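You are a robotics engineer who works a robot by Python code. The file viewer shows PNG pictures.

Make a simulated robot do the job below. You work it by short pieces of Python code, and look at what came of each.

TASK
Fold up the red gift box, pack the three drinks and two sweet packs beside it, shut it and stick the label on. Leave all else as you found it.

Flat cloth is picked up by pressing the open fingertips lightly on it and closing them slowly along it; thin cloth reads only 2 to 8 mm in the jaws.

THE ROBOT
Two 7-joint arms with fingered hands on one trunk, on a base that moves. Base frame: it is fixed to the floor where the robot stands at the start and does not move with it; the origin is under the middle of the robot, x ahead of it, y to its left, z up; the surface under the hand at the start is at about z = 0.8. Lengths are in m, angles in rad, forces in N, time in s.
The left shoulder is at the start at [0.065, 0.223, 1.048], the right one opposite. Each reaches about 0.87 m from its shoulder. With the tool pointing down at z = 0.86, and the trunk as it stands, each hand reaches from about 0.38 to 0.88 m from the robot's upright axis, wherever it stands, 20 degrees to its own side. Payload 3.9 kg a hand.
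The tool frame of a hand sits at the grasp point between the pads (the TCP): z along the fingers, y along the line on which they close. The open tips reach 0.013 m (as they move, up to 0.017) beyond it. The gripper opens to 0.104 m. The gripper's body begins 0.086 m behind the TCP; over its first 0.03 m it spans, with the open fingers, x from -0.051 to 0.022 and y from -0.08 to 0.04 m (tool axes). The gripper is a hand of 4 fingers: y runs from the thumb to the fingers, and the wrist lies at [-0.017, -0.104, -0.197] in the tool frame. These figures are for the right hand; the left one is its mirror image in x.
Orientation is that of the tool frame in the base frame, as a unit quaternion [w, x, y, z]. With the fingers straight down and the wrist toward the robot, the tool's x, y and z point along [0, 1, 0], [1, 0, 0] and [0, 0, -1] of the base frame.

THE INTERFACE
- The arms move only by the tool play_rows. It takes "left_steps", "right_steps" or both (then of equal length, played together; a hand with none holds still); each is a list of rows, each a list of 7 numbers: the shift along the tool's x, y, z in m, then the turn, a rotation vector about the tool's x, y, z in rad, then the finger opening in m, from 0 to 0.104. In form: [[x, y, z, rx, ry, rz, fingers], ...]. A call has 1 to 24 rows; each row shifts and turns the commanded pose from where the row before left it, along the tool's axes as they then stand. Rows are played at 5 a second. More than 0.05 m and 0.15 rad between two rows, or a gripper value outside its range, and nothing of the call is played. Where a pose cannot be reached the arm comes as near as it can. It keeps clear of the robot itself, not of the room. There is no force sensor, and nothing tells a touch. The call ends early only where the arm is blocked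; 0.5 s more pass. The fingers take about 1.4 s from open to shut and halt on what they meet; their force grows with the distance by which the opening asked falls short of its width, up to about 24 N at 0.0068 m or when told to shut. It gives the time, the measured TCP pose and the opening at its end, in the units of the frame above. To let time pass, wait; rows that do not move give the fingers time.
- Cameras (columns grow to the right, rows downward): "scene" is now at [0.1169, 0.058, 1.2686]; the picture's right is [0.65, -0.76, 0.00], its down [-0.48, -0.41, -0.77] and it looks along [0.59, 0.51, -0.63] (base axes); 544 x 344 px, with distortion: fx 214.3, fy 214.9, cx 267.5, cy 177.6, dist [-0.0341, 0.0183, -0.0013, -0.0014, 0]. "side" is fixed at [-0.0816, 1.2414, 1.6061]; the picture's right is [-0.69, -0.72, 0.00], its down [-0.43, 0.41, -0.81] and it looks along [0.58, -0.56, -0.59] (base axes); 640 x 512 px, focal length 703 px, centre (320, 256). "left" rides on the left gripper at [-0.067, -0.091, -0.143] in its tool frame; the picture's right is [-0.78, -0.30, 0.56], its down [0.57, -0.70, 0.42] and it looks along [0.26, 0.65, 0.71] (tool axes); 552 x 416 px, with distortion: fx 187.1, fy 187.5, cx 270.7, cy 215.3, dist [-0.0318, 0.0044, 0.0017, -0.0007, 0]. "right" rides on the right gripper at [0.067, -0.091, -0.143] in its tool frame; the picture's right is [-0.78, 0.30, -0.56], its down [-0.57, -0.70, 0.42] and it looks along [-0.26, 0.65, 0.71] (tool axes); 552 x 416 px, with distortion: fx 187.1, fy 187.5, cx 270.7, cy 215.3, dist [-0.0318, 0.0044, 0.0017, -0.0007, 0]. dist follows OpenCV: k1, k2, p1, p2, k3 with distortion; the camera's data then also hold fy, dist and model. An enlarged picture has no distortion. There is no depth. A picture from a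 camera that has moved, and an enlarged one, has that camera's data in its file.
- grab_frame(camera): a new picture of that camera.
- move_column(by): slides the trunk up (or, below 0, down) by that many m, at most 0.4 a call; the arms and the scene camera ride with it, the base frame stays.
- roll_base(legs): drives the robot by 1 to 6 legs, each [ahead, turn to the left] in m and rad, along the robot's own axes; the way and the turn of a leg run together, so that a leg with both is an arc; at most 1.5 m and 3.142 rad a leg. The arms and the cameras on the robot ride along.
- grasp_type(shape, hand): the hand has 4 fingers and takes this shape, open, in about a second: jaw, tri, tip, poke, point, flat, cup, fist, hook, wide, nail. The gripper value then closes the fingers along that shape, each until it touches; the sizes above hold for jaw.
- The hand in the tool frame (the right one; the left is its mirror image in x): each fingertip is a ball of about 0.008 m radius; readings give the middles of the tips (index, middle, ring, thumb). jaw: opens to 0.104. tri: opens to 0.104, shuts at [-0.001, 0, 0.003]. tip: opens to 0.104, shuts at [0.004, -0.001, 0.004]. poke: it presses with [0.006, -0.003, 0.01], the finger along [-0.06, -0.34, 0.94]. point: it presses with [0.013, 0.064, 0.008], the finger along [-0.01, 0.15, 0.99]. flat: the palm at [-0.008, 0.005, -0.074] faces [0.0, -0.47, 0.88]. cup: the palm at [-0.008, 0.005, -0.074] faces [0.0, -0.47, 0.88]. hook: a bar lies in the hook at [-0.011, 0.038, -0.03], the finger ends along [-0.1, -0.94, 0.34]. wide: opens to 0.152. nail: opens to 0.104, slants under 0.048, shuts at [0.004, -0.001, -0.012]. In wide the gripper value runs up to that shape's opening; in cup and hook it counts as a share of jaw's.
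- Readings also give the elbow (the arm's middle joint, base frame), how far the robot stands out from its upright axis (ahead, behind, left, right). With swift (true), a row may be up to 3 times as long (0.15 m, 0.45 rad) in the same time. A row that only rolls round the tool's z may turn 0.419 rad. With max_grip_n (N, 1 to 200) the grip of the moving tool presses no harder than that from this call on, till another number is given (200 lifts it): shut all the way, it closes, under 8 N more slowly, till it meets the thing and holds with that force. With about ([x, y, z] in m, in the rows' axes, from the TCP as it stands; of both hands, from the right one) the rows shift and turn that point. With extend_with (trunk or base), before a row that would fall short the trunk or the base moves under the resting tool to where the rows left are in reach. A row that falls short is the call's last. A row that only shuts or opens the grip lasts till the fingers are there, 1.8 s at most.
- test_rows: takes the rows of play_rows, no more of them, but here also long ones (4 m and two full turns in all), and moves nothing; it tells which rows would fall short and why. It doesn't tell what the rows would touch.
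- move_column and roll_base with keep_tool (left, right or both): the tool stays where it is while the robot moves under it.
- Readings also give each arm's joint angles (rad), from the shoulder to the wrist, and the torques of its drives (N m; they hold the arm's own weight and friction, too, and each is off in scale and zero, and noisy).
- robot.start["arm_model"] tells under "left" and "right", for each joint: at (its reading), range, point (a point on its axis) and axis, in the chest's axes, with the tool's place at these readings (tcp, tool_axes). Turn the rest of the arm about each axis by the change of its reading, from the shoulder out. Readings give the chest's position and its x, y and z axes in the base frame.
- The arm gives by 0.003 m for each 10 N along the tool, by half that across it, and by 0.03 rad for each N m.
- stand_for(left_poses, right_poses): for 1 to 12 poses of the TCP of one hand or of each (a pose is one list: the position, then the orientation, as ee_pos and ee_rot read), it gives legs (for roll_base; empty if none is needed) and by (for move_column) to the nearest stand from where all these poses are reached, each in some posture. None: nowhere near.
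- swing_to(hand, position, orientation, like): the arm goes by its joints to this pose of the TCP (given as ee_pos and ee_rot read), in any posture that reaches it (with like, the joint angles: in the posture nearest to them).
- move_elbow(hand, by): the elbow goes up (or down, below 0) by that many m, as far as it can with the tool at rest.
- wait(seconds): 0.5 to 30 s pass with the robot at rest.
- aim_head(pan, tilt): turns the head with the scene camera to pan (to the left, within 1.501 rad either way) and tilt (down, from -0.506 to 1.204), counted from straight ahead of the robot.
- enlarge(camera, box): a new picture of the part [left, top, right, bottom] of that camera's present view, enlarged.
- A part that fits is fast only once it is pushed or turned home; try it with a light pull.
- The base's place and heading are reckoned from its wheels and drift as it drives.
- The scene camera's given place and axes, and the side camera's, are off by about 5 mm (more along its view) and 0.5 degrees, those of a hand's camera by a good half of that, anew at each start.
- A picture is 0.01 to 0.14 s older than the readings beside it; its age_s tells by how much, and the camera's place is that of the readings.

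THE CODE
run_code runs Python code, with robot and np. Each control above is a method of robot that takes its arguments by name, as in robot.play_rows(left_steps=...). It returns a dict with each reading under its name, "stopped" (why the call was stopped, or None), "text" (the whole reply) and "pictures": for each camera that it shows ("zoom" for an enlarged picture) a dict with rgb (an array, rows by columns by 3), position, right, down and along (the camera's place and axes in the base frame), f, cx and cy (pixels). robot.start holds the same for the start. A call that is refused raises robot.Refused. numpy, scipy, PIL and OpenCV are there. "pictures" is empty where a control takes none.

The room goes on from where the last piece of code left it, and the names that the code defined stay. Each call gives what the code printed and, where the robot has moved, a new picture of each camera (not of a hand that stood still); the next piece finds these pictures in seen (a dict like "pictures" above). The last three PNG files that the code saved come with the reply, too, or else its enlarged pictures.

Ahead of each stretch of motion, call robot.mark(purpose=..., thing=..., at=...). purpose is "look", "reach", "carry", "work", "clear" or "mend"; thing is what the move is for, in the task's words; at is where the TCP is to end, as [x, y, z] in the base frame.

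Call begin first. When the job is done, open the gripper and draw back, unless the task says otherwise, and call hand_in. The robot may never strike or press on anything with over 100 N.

Request:
begin()

```text
The code runs in /workdir/runs/start0.
clock: 0.0
left_ee_pos: [0.3596, 0.5046, 0.9362]
left_ee_rot: [0.0, 0.707, 0.707, 0.0]
left_width: 0.1038
left_shape: jaw
left_fingertips: [[-0.012, 0.0591, 0.0034], [0.0122, 0.0594, 0.0047], [0.0352, 0.0598, -0.0001], [-0.0002, -0.0603, 0.0014]]
left_joint angles: [-0.258, 0.843, 0.939, 2.311, 1.244, -1.789, 0.066]
left_joint torques: [3.73, 10.4, 5.25, 3.15, -0.46, 0.74, 0.01]
left_elbow: [0.0202, 0.4548, 0.8755]
right_ee_pos: [0.5125, 0.1018, 0.9426]
right_ee_rot: [0.0, 0.707, 0.707, 0.0]
right_width: 0.1039
right_shape: jaw
right_fingertips: [[0.0123, 0.0588, 0.0029], [-0.0112, 0.06, 0.0045], [-0.0352, 0.0582, -0.0001], [-0.0002, -0.0602, 0.0012]]
right_joint angles: [1.709, 0.59, -1.203, 1.623, -1.988, 1.552, -1.765]
right_joint torques: [16.3, 4.61, 8.07, -1.19, -0.06, -0.22, -0.04]
right_elbow: [0.3713, -0.2548, 1.1365]
trunk travel left (down, up): [-0.5, 0.44]
robot x, y, heading: [0.0015, 0.0028, -0.001]
stands out: [0.59, 0.235, 0.557, 0.313]
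chest position: [0.0009, -0.0001, 1.0474]
chest axes: [[1.0, 0.0, -0.0001], [0.0, 1.0, -0.0002], [0.0001, 0.0002, 1.0]]
head pan, tilt: [0.712, 0.684]
at 0 s; pictures: scene, right, left, side
```

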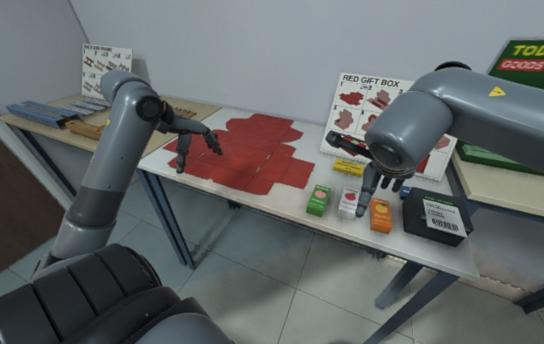

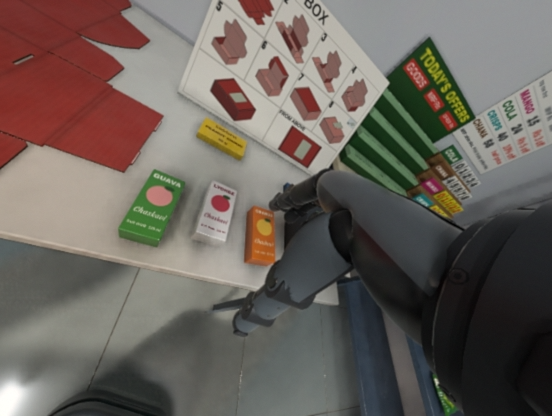

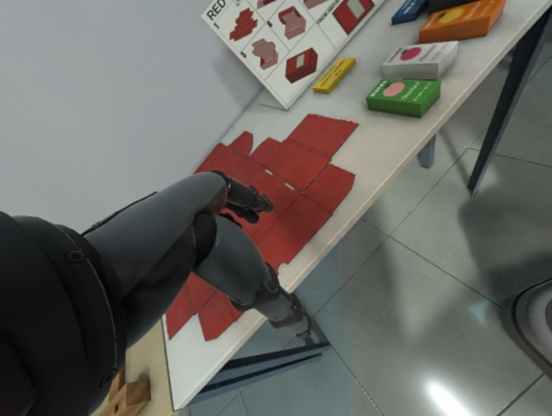

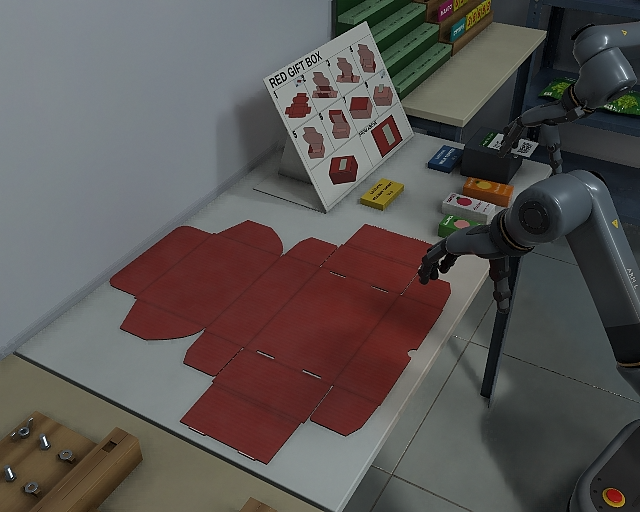

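```python
from PIL import Image
import os, json
print(os.getcwd(), os.listdir('.'))
print(robot.start.keys())
for k,v in robot.start['pictures'].items():
    print(k,{a:b for a,b in v.items() if a!='rgb'})
print(robot.start['arm_model'])
r=robot.enlarge(camera='side', box=[250,10,430,220])
print(r['text'])
Image.fromarray(r['pictures']['zoom']['rgb']).save('z1.png')
r=robot.enlarge(camera='right', box=[170,0,400,180])
Image.fromarray(r['pictures']['zoom']['rgb']).save('z2.png')
r=robot.enlarge(camera='side', box=[100,200,460,480])
Image.fromarray(r['pictures']['zoom']['rgb']).save('z3.png')
print({a:b for a,b in r['pictures']['zoom'].items() if a!='rgb'}, r['pictures']['zoom']['rgb'].shape)
```

```text
/workdir/runs/start0 ['now.json', '.link', '.new', '.mark', '.shown', 'printed.txt', 'pics']
dict_keys(['stopped', 'text', 'clock', 'left_ee_pos', 'left_ee_rot', 'left_width', 'left_shape', 'left_fingertips', 'left_joint angles', 'left_joint torques', 'left_elbow', 'right_ee_pos', 'right_ee_rot', 'right_width', 'right_shape', 'right_fingertips', 'right_joint angles', 'right_joint torques', 'right_elbow', 'trunk travel left (down, up)', 'robot x, y, heading', 'stands out', 'chest position', 'chest axes', 'head pan, tilt', 'pictures', 'arm_model'])
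scene {'position': array([0.1169, 0.058 , 1.2686]), 'right': array([ 0.654 , -0.7565,  0.    ]), 'down': array([-0.4784, -0.4136, -0.7746]), 'along': array([ 0.586 ,  0.5066, -0.6325]), 'f': 214.3, 'cx': 267.5, 'cy': 177.6, 'fy': 214.9, 'dist': array([-0.0341,  0.0183, -0.0013, -0.0014,  0.    ]), 'model': 'radial', 'age_s': 0.046}
right {'position': array([0.4218, 0.1691, 1.0846]), 'right': array([ 0.2979, -0.7761,  0.5558]), 'down': array([-0.7008, -0.5732, -0.4247]), 'along': array([ 0.6481, -0.2631, -0.7147]), 'f': 187.1, 'cx': 270.7, 'cy': 215.3, 'fy': 187.5, 'dist': array([-0.0318,  0.0044,  0.0017, -0.0007,  0.    ]), 'model': 'radial', 'age_s': 0.042}
left {'position': array([0.2682, 0.4373, 1.0772]), 'right': array([-0.2971, -0.776 , -0.5563]), 'down': array([-0.7003,  0.5731, -0.4254]), 'along': array([ 0.649 ,  0.2632, -0.7138]), 'f': 187.1, 'cx': 270.7, 'cy': 215.3, 'fy': 187.5, 'dist': array([-0.0318,  0.0044,  0.0017, -0.0007,  0.    ]), 'model': 'radial', 'age_s': 0.027}
side {'position': array([-0.0816,  1.2414,  1.6061]), 'right': array([-0.6903, -0.7235,  0.    ]), 'down': array([-0.4269,  0.4073, -0.8073]), 'along': array([ 0.5842, -0.5573, -0.5901]), 'f': 703.4, 'cx': 320.0, 'cy': 256.0, 'age_s': 0.097}
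{'left': {'at': [-0.25918, 0.84299, 0.93934, 2.31134, 1.24372, -1.78826, 0.06702], 'range': [[-1.15192, 2.96706], [-0.40143, 2.56563], [-2.56563, 2.56563], [0.03491, 2.51327], [-2.86234, 2.86234], [-2.00713, 2.00713], [-3.00197, 3.00197]], 'point': [[0.0699, 0.1534, 0.0001], [0.0646, 0.2227, 0.0008], [0.0456, 0.2867, -0.0546], [0.0214, 0.4536, -0.1704], [0.1008, 0.4744, -0.0927], [0.2544, 0.5206, 0.0856], [0.2875, 0.5206, 0.0417]], 'axis': [[0.0, -0.9553, -0.2957], [0.9667, 0.0758, -0.2446], [0.2193, -0.7383, 0.6378], [0.7021, -0.3345, -0.6286], [-0.648, 0.0659, -0.7588], [-0.0541, -0.9977, -0.0404], [-0.6021, 0.0003, 0.7984]], 'slides': [False, False, False, False, False, False, False], 'tcp': [0.3589, 0.5037, -0.1109], 'tool_axes': [[0.0006, 1.0, 0.0001], [1.0, -0.0006, 0.0003], [0.0003, 0.0001, -1.0]]}, 'right': {'at': [1.70868, 0.59044, -1.20183, 1.62351, -1.98723, 1.55212, -1.76453], 'range': [[-1.15192, 2.96706], [-0.40143, 2.56563], [-2.56563, 2.56563], [0.03491, 2.51327], [-2.86234, 2.86234], [-2.00713, 2.00713], [-3.00197, 3.00197]], 'point': [[0.0699, -0.1537, 0.0001], [0.0902, -0.2163, 0.0224], [0.1725, -0.2367, 0.0406], [0.371, -0.2553, 0.0866], [0.4176, -0.1537, 0.1041], [0.4075, 0.0855, 0.0912], [0.4406, 0.0855, 0.0473]], 'axis': [[0.0, -0.9554, 0.2954], [0.1376, -0.2925, -0.9463], [0.949, -0.2347, 0.2106], [-0.2307, -0.0614, 0.9711], [0.1647, 0.9811, 0.1012], [-0.7837, 0.1925, -0.5906], [0.6019, 0.0003, -0.7986]], 'slides': [False, False, False, False, False, False, False], 'tcp': [0.512, 0.1024, -0.1054], 'tool_axes': [[-0.0002, 1.0, 0.0002], [1.0, 0.0002, 0.0001], [0.0001, 0.0002, -1.0]]}}
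2.44 times; it has an f, cx and cy of its own
{'position': array([-0.0816,  1.2414,  1.6061]), 'right': array([-0.6903, -0.7235,  0.    ]), 'down': array([-0.4269,  0.4073, -0.8073]), 'along': array([ 0.5842, -0.5573, -0.5901]), 'f': 1250.4, 'cx': 391.1, 'cy': 106.7, 'age_s': 0.097} (512, 640, 3)
at 0 s; pictures: z1.png, z2.png, z3.png
```

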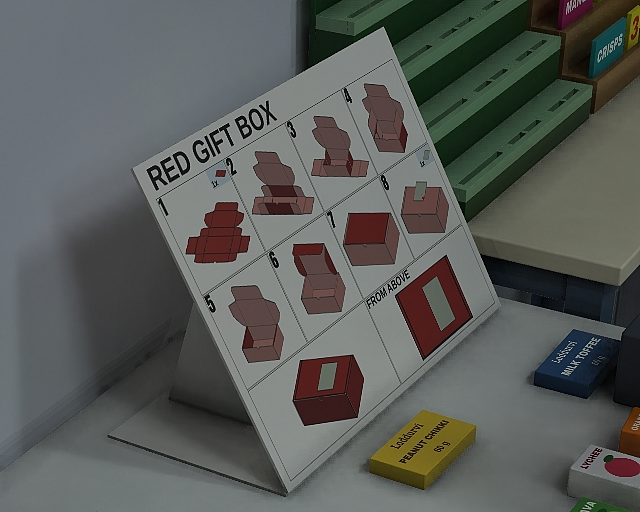

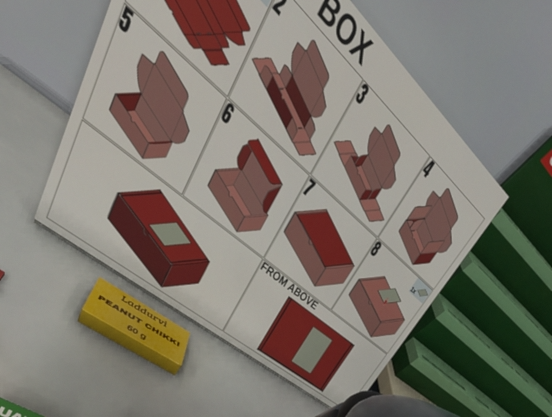

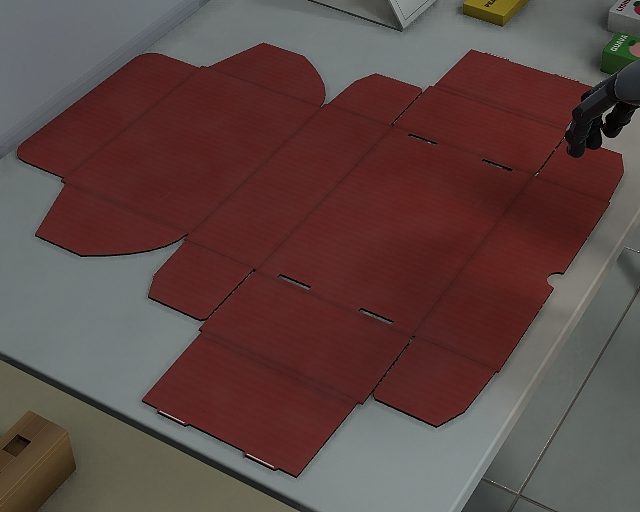

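```python
def zoom(cam, box, name=None, up=1):
    r=robot.enlarge(camera=cam, box=box)
    p=r['pictures']['zoom']
    if name:
        im=Image.fromarray(p['rgb'])
        if up!=1: im=im.resize((int(im.width*up),int(im.height*up)),Image.LANCZOS)
        im.save(name)
    return p
zoom('side',[275,60,355,124],'z1.png',1.6)
zoom('side',[325,35,405,115],'z2.png',1.6)
zoom('side',[295,90,405,190],'z3.png',1.6)
```

```text
at 0 s; pictures: z1.png, z2.png, z3.png
```

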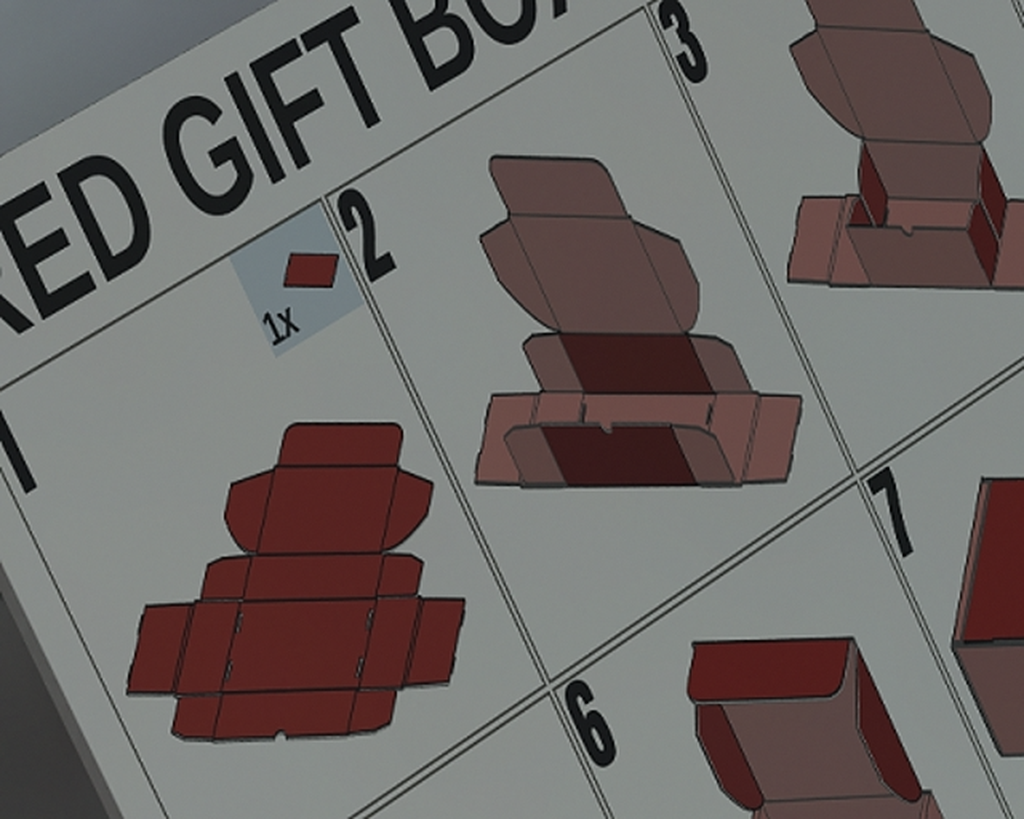

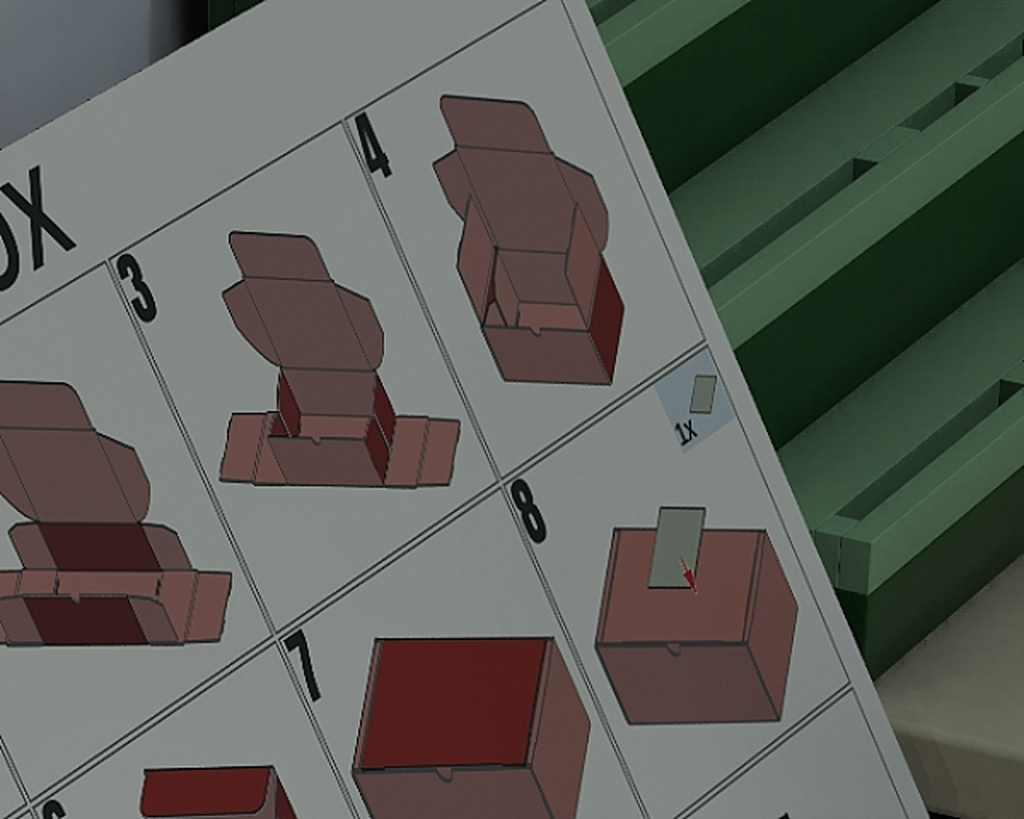

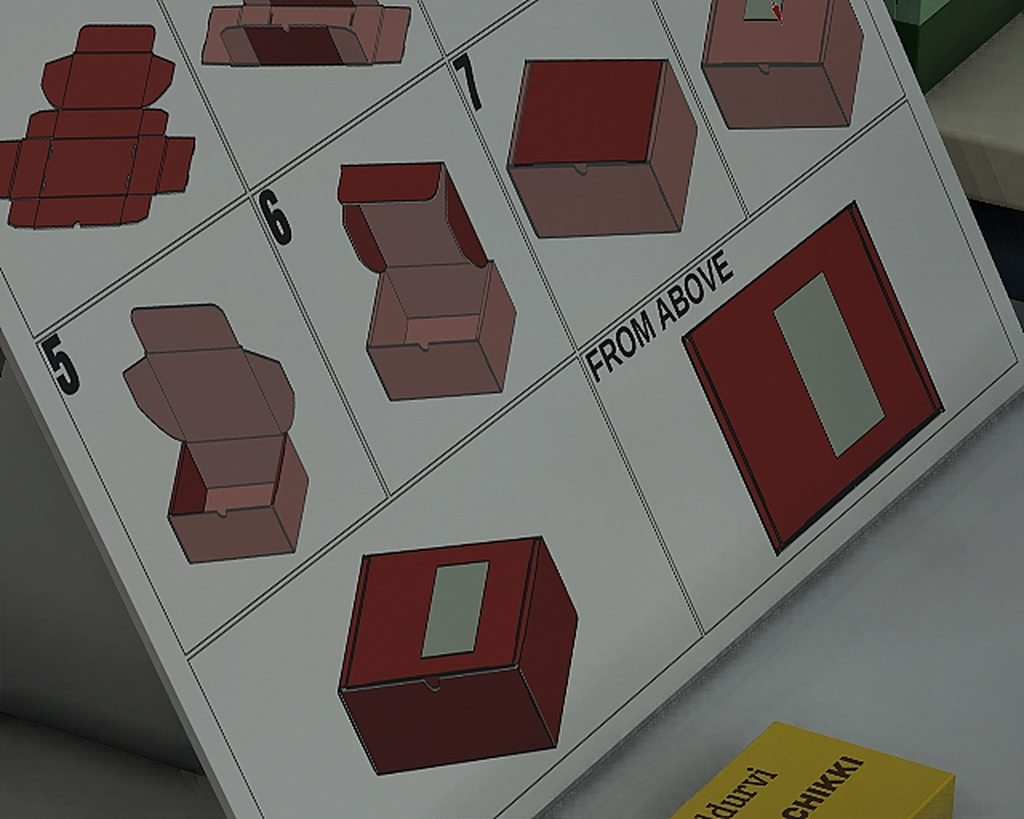

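```python
import cv2
def ray(p,u,v):
    fy=p.get('fy',p['f'])
    if 'dist' in p and p.get('dist') is not None:
        K=np.array([[p['f'],0,p['cx']],[0,fy,p['cy']],[0,0,1]])
        q=cv2.undistortPointsIter(np.array([[[u,v]]],float),K,np.array(p['dist'],float),None,None,(cv2.TERM_CRITERIA_COUNT|cv2.TERM_CRITERIA_EPS,50,1e-9))[0,0]
        x,y=q
    else:
        x=(u-p['cx'])/p['f']; y=(v-p['cy'])/fy
    d=np.array(p['right'])*x+np.array(p['down'])*y+np.array(p['along'])
    return np.array(p['position'],float), d/np.linalg.norm(d)
def onz(p,u,v,z):
    o,d=ray(p,u,v); return o+d*(z-o[2])/d[2]
def proj(p,P):
    P=np.atleast_2d(np.array(P,float))-np.array(p['position'])
    c=np.stack([P@np.array(p['right']),P@np.array(p['down']),P@np.array(p['along'])],1)
    x=c[:,0]/c[:,2]; y=c[:,1]/c[:,2]
    if 'dist' in p and p.get('dist') is not None:
        k1,k2,p1,p2,k3=p['dist']; r2=x*x+y*y
        f=1+k1*r2+k2*r2*r2+k3*r2**3
        x,y=x*f+2*p1*x*y+p2*(r2+2*x*x), y*f+p1*(r2+2*y*y)+2*p2*x*y
    return np.stack([x*p['f']+p['cx'], y*p.get('fy',p['f'])+p['cy']],1)
def tri(*obs):
    A=np.zeros((3,3));b=np.zeros(3);R=[]
    for p,u,v in obs:
        o,d=ray(p,u,v);M=np.eye(3)-np.outer(d,d);A+=M;b+=M@o;R.append((o,M))
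    X=np.linalg.solve(A,b)
    return X,[float(np.linalg.norm(M@(X-o))) for o,M in R]
def ortho(p,x0,x1,y0,y1,z,res=0.001):
    # top view: up = +x, left = +y
    xs=np.arange(x1,x0,-res); ys=np.arange(y1,y0,-res)
    X,Y=np.meshgrid(xs,ys,indexing='ij')
    uv=proj(p,np.stack([X.ravel(),Y.ravel(),np.full(X.size,z)],1)).astype(np.float32)
    return cv2.remap(p['rgb'],uv[:,0].reshape(X.shape),uv[:,1].reshape(X.shape),cv2.INTER_CUBIC)
np.set_printoptions(precision=4,suppress=True,linewidth=160)
S0=robot.start['pictures']
zs1=zoom('side',[400,120,560,248],'z1.png',1.6)
zs2=zoom('scene',[130,100,330,220],'z2.png',1.8)
zs3=zoom('scene',[295,140,485,260],'z3.png',1.8)
```

```text
at 0 s; pictures: z1.png, z2.png, z3.png
```

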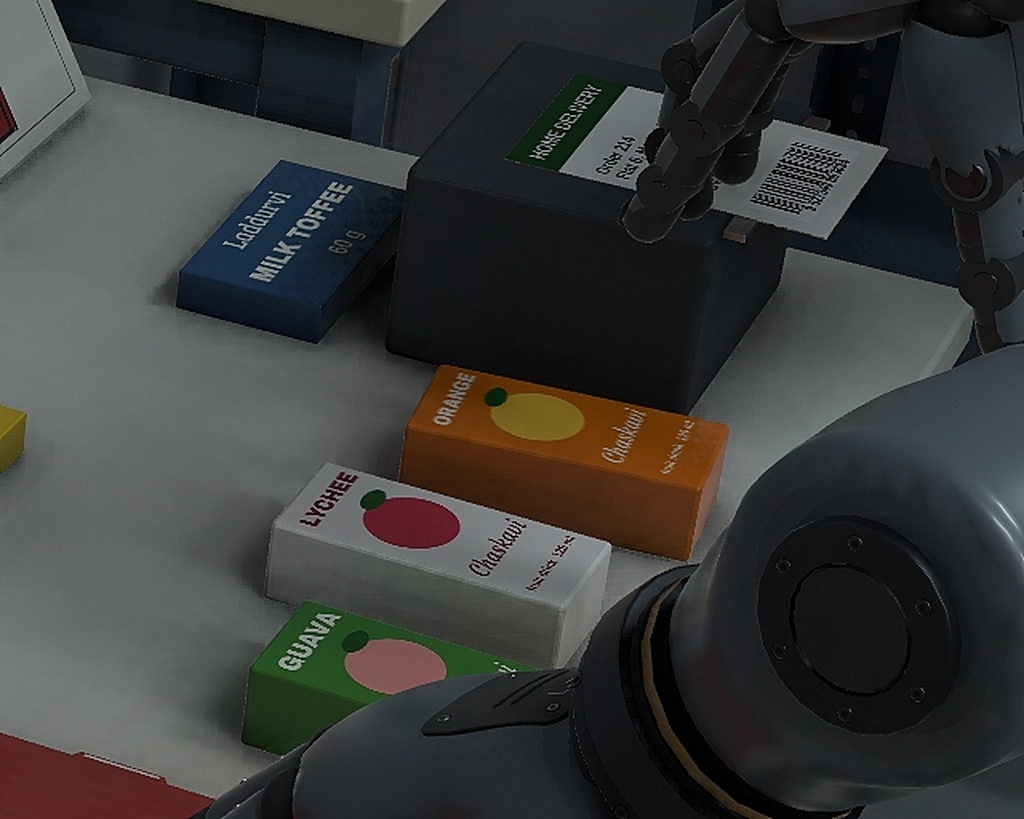

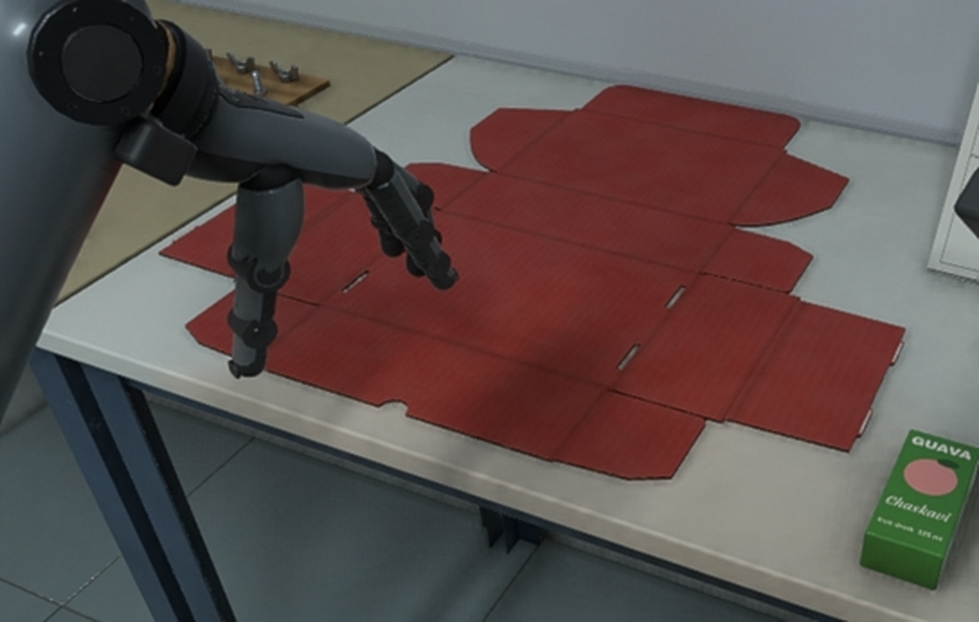

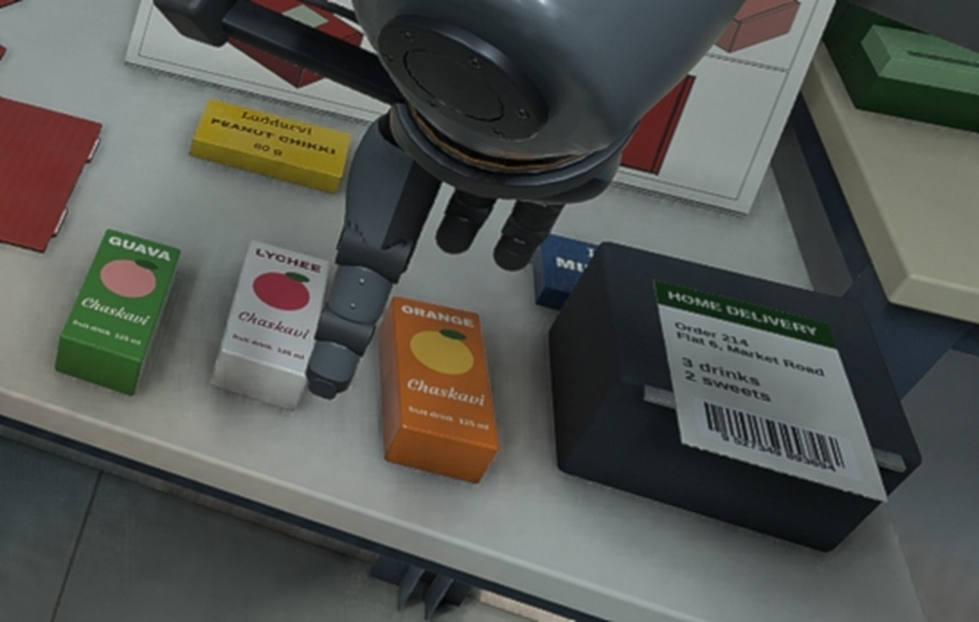

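```python
zb=zoom('side',[100,200,460,480])
prs=[((471,50),(905,328)),((423,139),(677,296)),((497,165),(629,357)),((376,316),(355,282)),((265,43),(849,179)),((297,477),(160,253))]
for a,b in prs:
    print(tri((zb,*a),(zs2,b[0]/1.8,b[1]/1.8)))
```

```text
(array([0.7219, 0.3472, 0.8091]), [0.0014648840781799405, 0.001464884078180103])
(array([0.6404, 0.506 , 0.81  ]), [0.0014250006807593153, 0.0014250006807594287])
(array([0.5582, 0.4814, 0.8091]), [0.0018892193260318156, 0.001889219326031943])
(array([0.4867, 0.7156, 0.8107]), [0.002581286746022201, 0.0025812867460221723])
(array([0.8941, 0.5114, 0.8111]), [0.001709232824957744, 0.001709232824957548])
(array([0.4052, 0.8752, 0.8109]), [0.0017208809335817286, 0.00172088093358151])
at 0 s; pictures: 011_zoom.png
```

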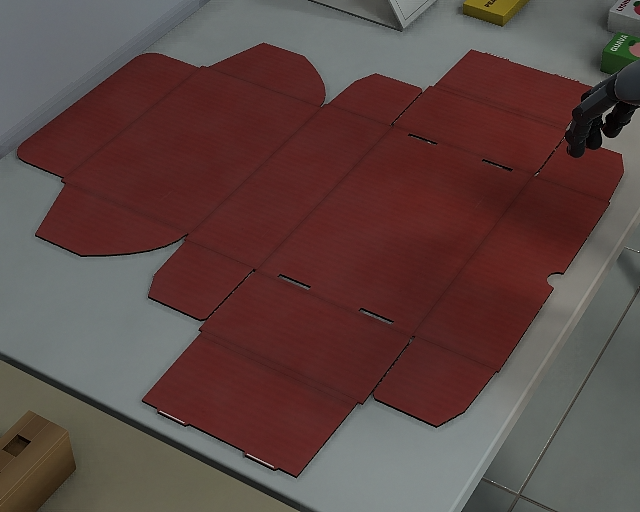

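```python
from PIL import ImageDraw
def gridimg(img,x0,x1,y0,y1,res,step=0.05,gain=1.5):
    im=Image.fromarray(np.clip(img.astype(float)*gain,0,255).astype(np.uint8)); d=ImageDraw.Draw(im,'RGBA')
    for x in np.arange(np.ceil(x0/step)*step,x1,step):
        r=(x1-x)/res; d.line([(0,r),(im.width,r)],fill=(255,255,0,70)); d.text((2,r-10),'%.2f'%x,fill=(255,255,0,255))
    for y in np.arange(np.ceil(y0/step)*step,y1,step):
        c=(y1-y)/res; d.line([(c,0),(c,im.height)],fill=(255,255,0,70)); d.text((c+2,2),'%.2f'%y,fill=(255,255,0,255))
    return im
o=ortho(zb,0.3,1.1,0.25,1.05,0.81,0.0008)
gridimg(o,0.3,1.1,0.25,1.05,0.0008).save('z1.png')
o=ortho(S0['side'],0.2,1.2,-0.3,1.2,0.808,0.0012)
gridimg(o,0.2,1.2,-0.3,1.2,0.0012,0.1).save('z2.png')
o=ortho(S0['scene'],0.2,1.2,-0.3,1.2,0.808,0.0012)
gridimg(o,0.2,1.2,-0.3,1.2,0.0012,0.1,1.2).save('z3.png')
```

```text
at 0 s; pictures: z1.png, z2.png, z3.png
```

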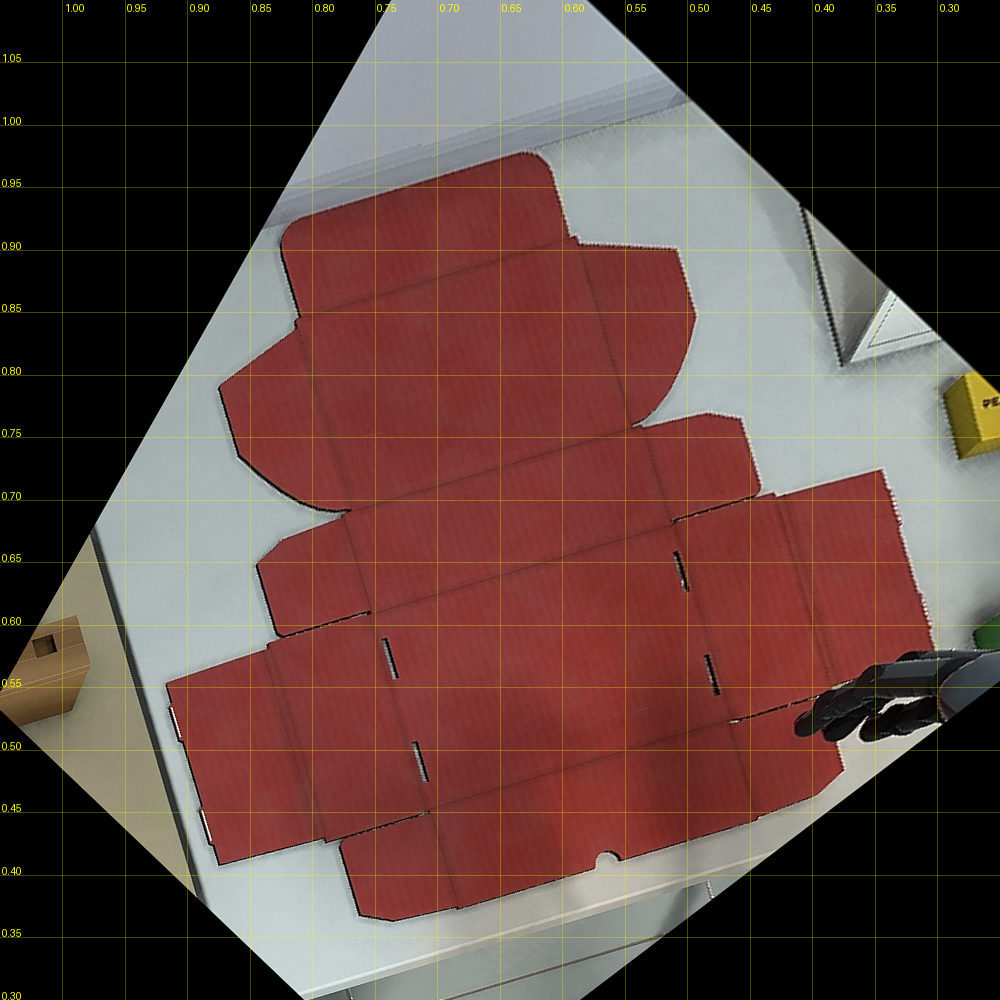

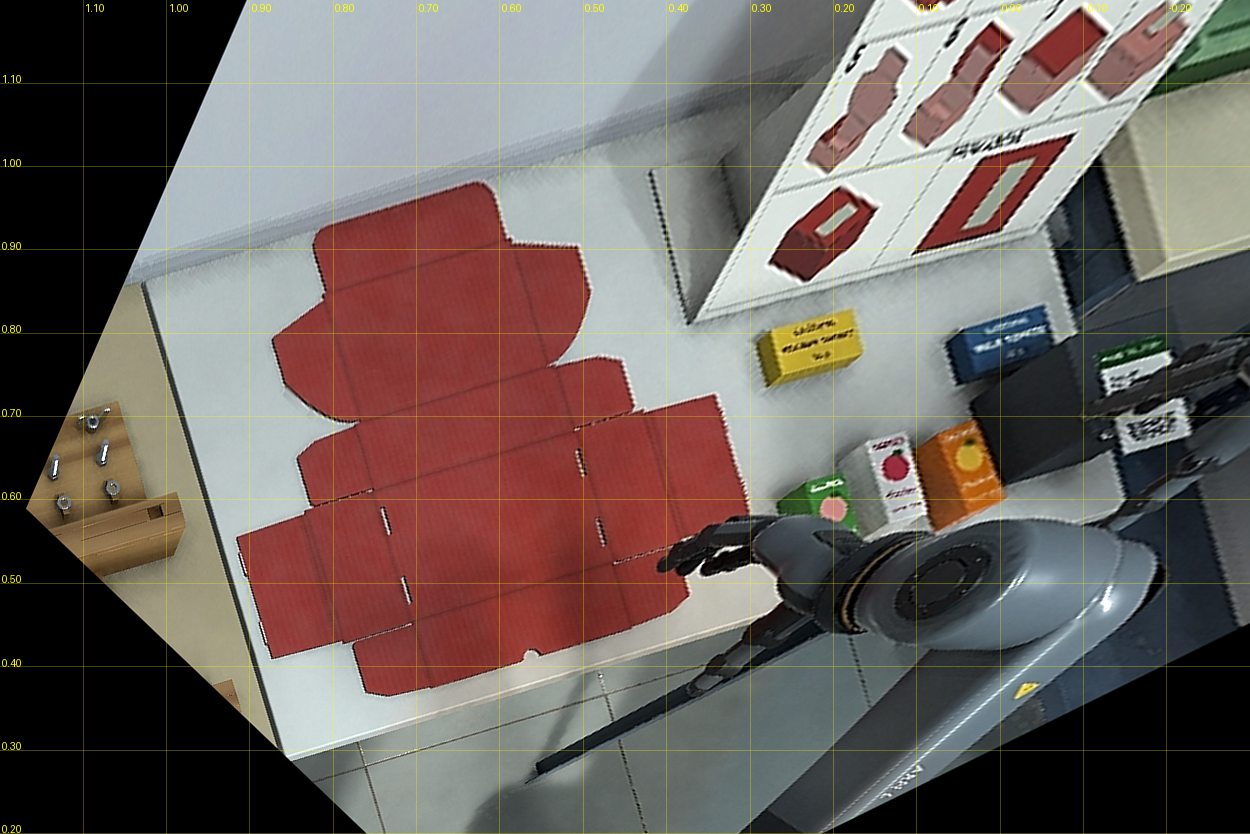

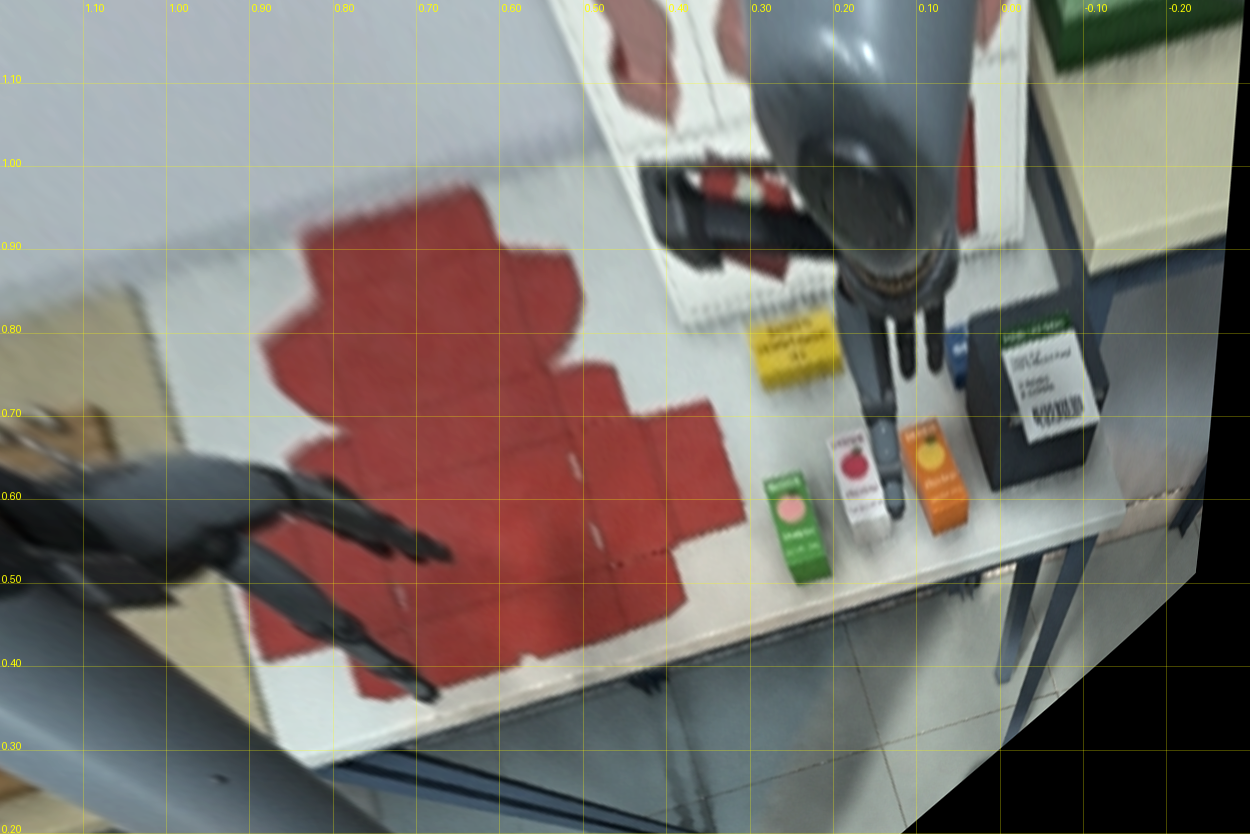

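```python
def ortho2(p,C,th,u0,u1,v0,v1,z,res):
    us=np.arange(u1,u0,-res); vs=np.arange(v1,v0,-res)
    U,V=np.meshgrid(us,vs,indexing='ij')
    X=C[0]+U*np.cos(th)-V*np.sin(th); Y=C[1]+U*np.sin(th)+V*np.cos(th)
    uv=proj(p,np.stack([X.ravel(),Y.ravel(),np.full(X.size,z)],1)).astype(np.float32)
    m=(uv[:,0]>1)&(uv[:,1]>1)&(uv[:,0]<p['rgb'].shape[1]-2)&(uv[:,1]<p['rgb'].shape[0]-2)
    return cv2.remap(p['rgb'],uv[:,0].reshape(X.shape),uv[:,1].reshape(X.shape),cv2.INTER_CUBIC), m.reshape(X.shape)
tiles=[]
for l in range(90,460,95):
    for t in range(205,480,75):
        tiles.append(zoom('side',[l,t,l+110,min(t+88,512)]))
def mosaic(tiles,*a):
    acc=None
    for p in tiles:
        o,m=ortho2(p,*a)
        if acc is None: acc=np.zeros(o.shape);w=np.zeros(m.shape)
        acc+=o*m[...,None];w+=m
    return (acc/np.maximum(w,1)[...,None]).astype(np.uint8)
C0=np.array([0.567,0.612]);TH=np.radians(16.0)
o=mosaic(tiles,C0,TH,-0.2,0.13,-0.32,0.32,0.81,0.0004)
gridimg(o,-0.2,0.13,-0.32,0.32,0.0004,0.05,1.8).save('z1.png')
o=mosaic(tiles,C0,TH,0.05,0.45,-0.25,0.25,0.81,0.0004)
gridimg(o,0.05,0.45,-0.25,0.25,0.0004,0.05,1.8).save('z2.png')
```

```text
at 0 s; pictures: z1.png, z2.png
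```

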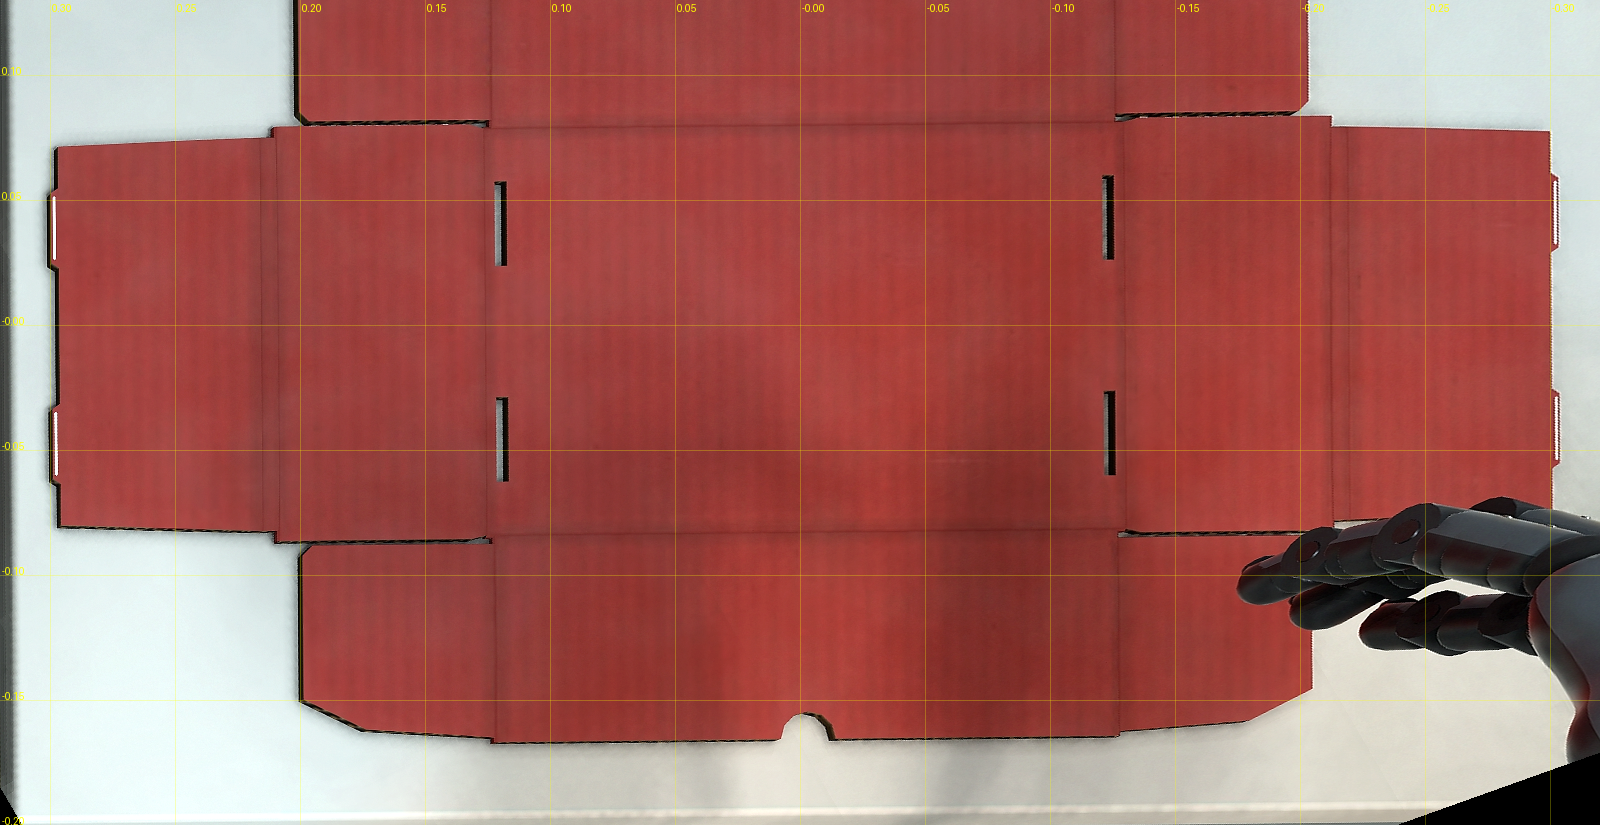

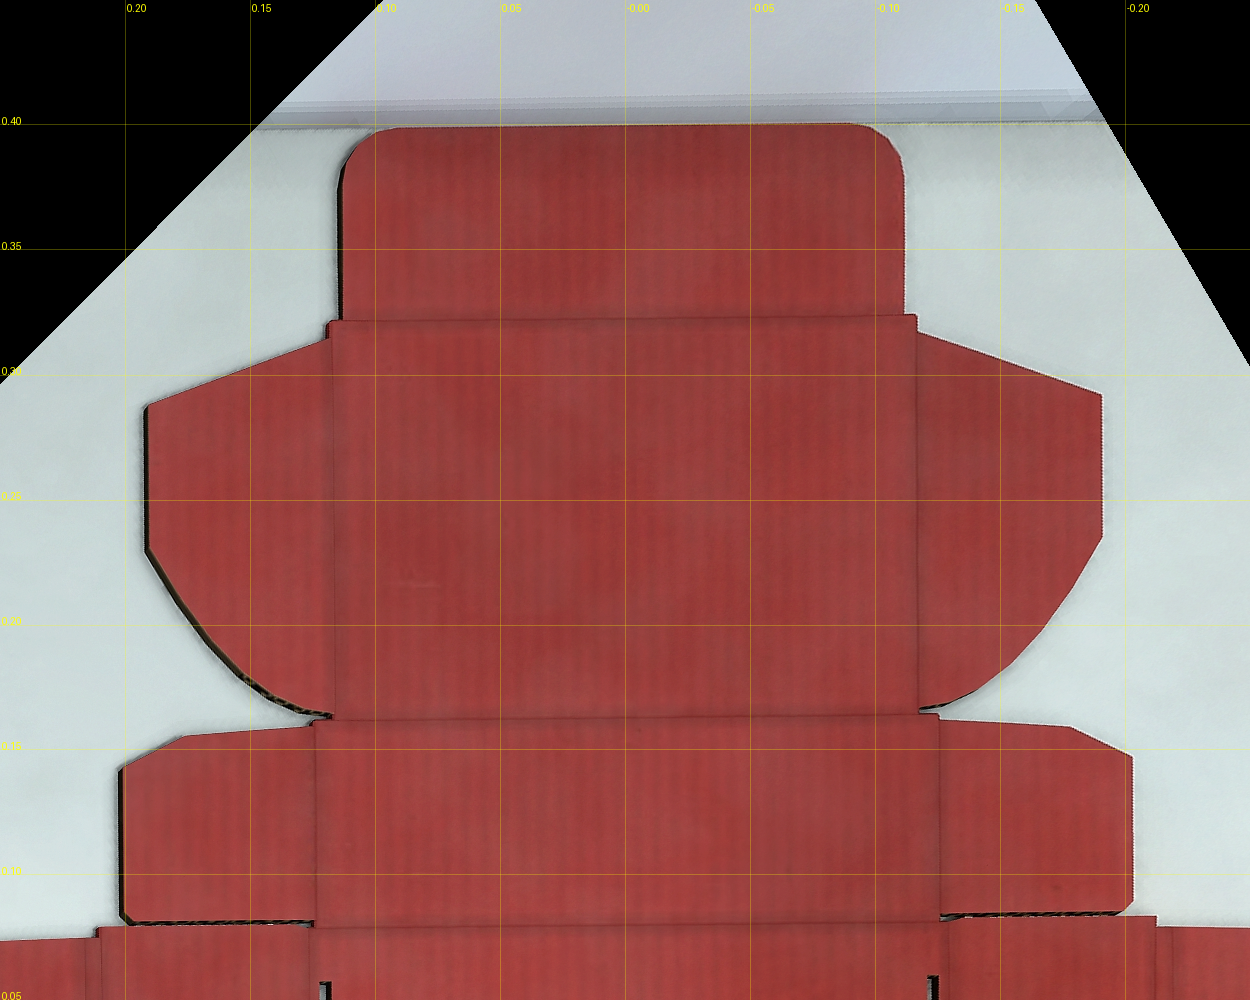

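```python
zoom('side',[405,225,525,321],'z1.png',1.6)
zoom('left',[195,160,345,360],'z2.png',2)
zoom('side',[170,395,290,475],'z3.png',1.6)
```

```text
at 0 s; pictures: z1.png, z2.png, z3.png
```

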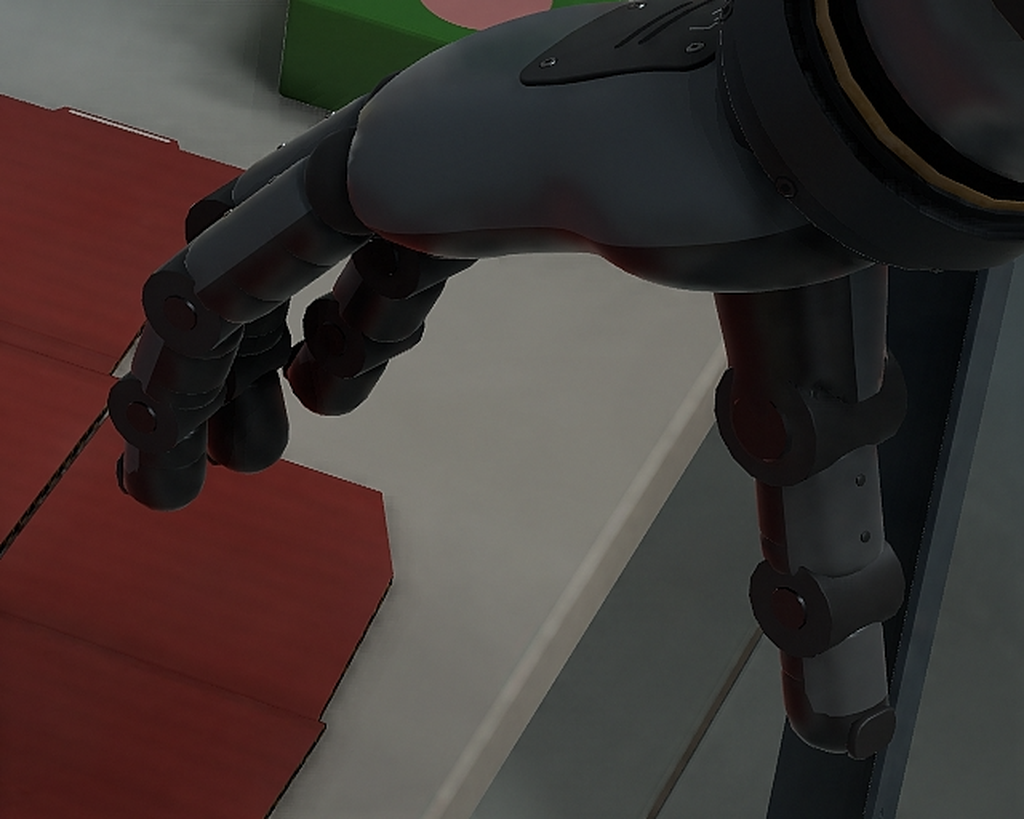

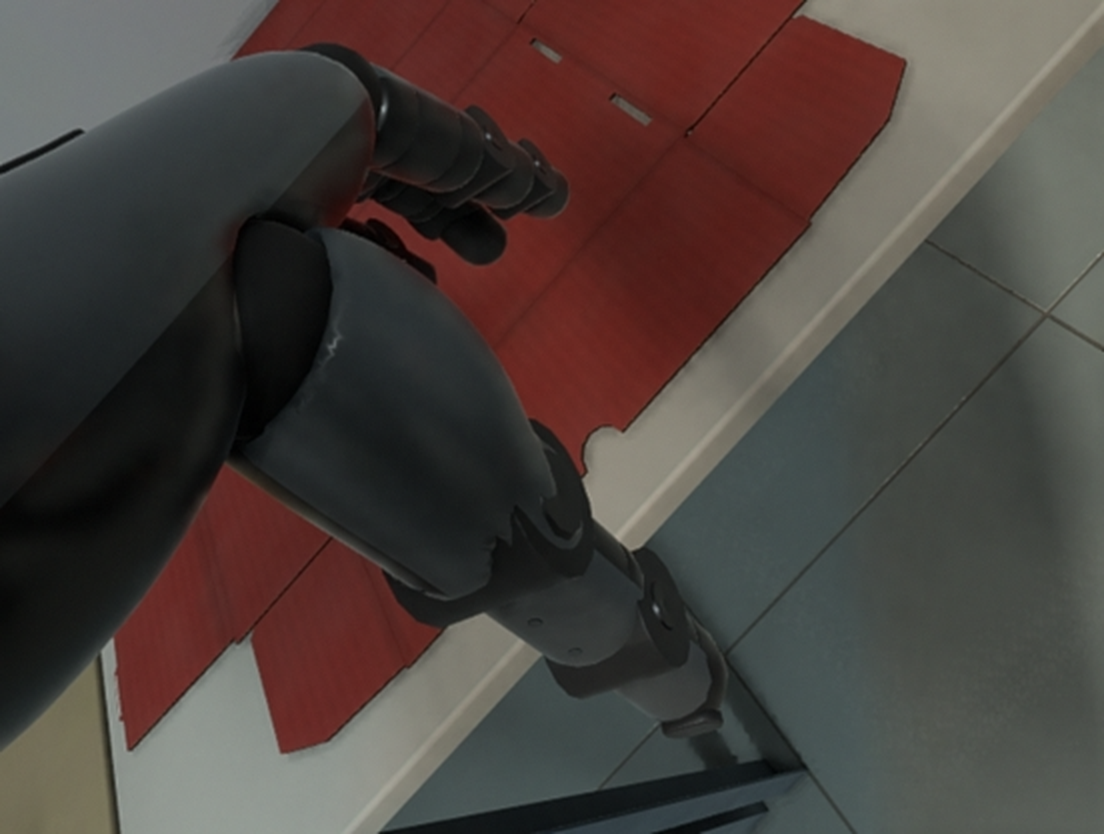

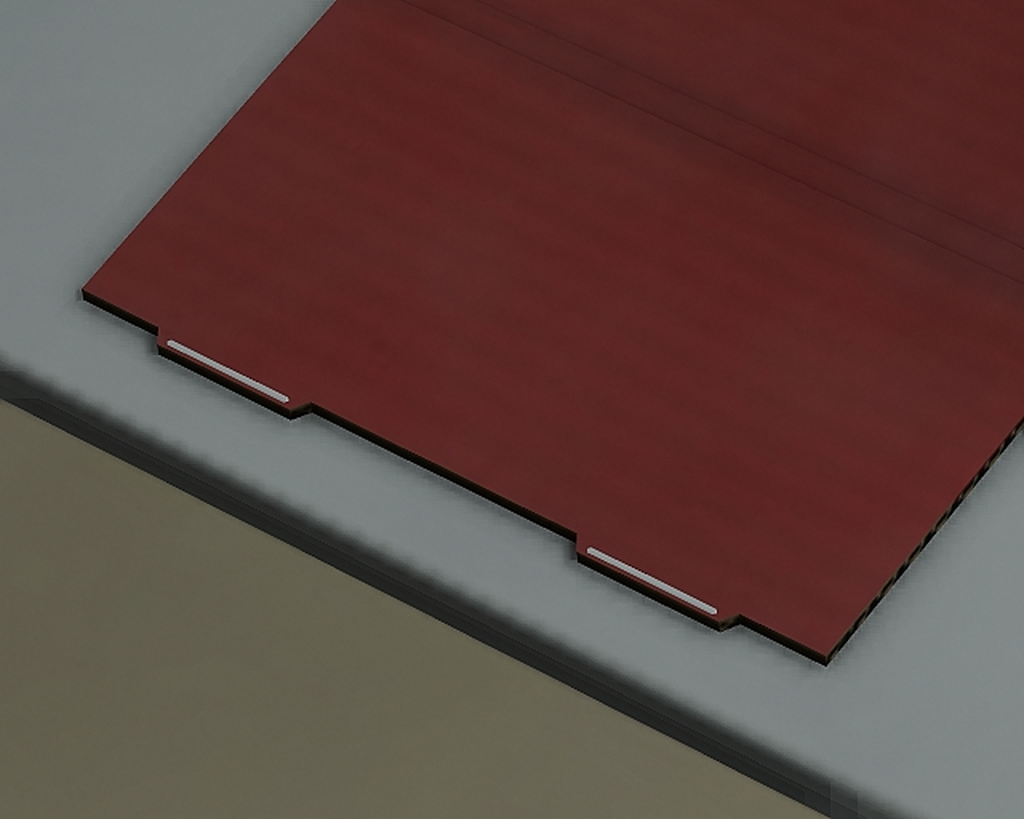

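```python
zoom('right',[200,270,300,345],'z1.png',1.8)
zoom('right',[255,160,345,228],'z2.png',1.8)
zoom('side',[490,100,590,180],'z3.png',1.6)
```

```text
at 0 s; pictures: z1.png, z2.png, z3.png
```

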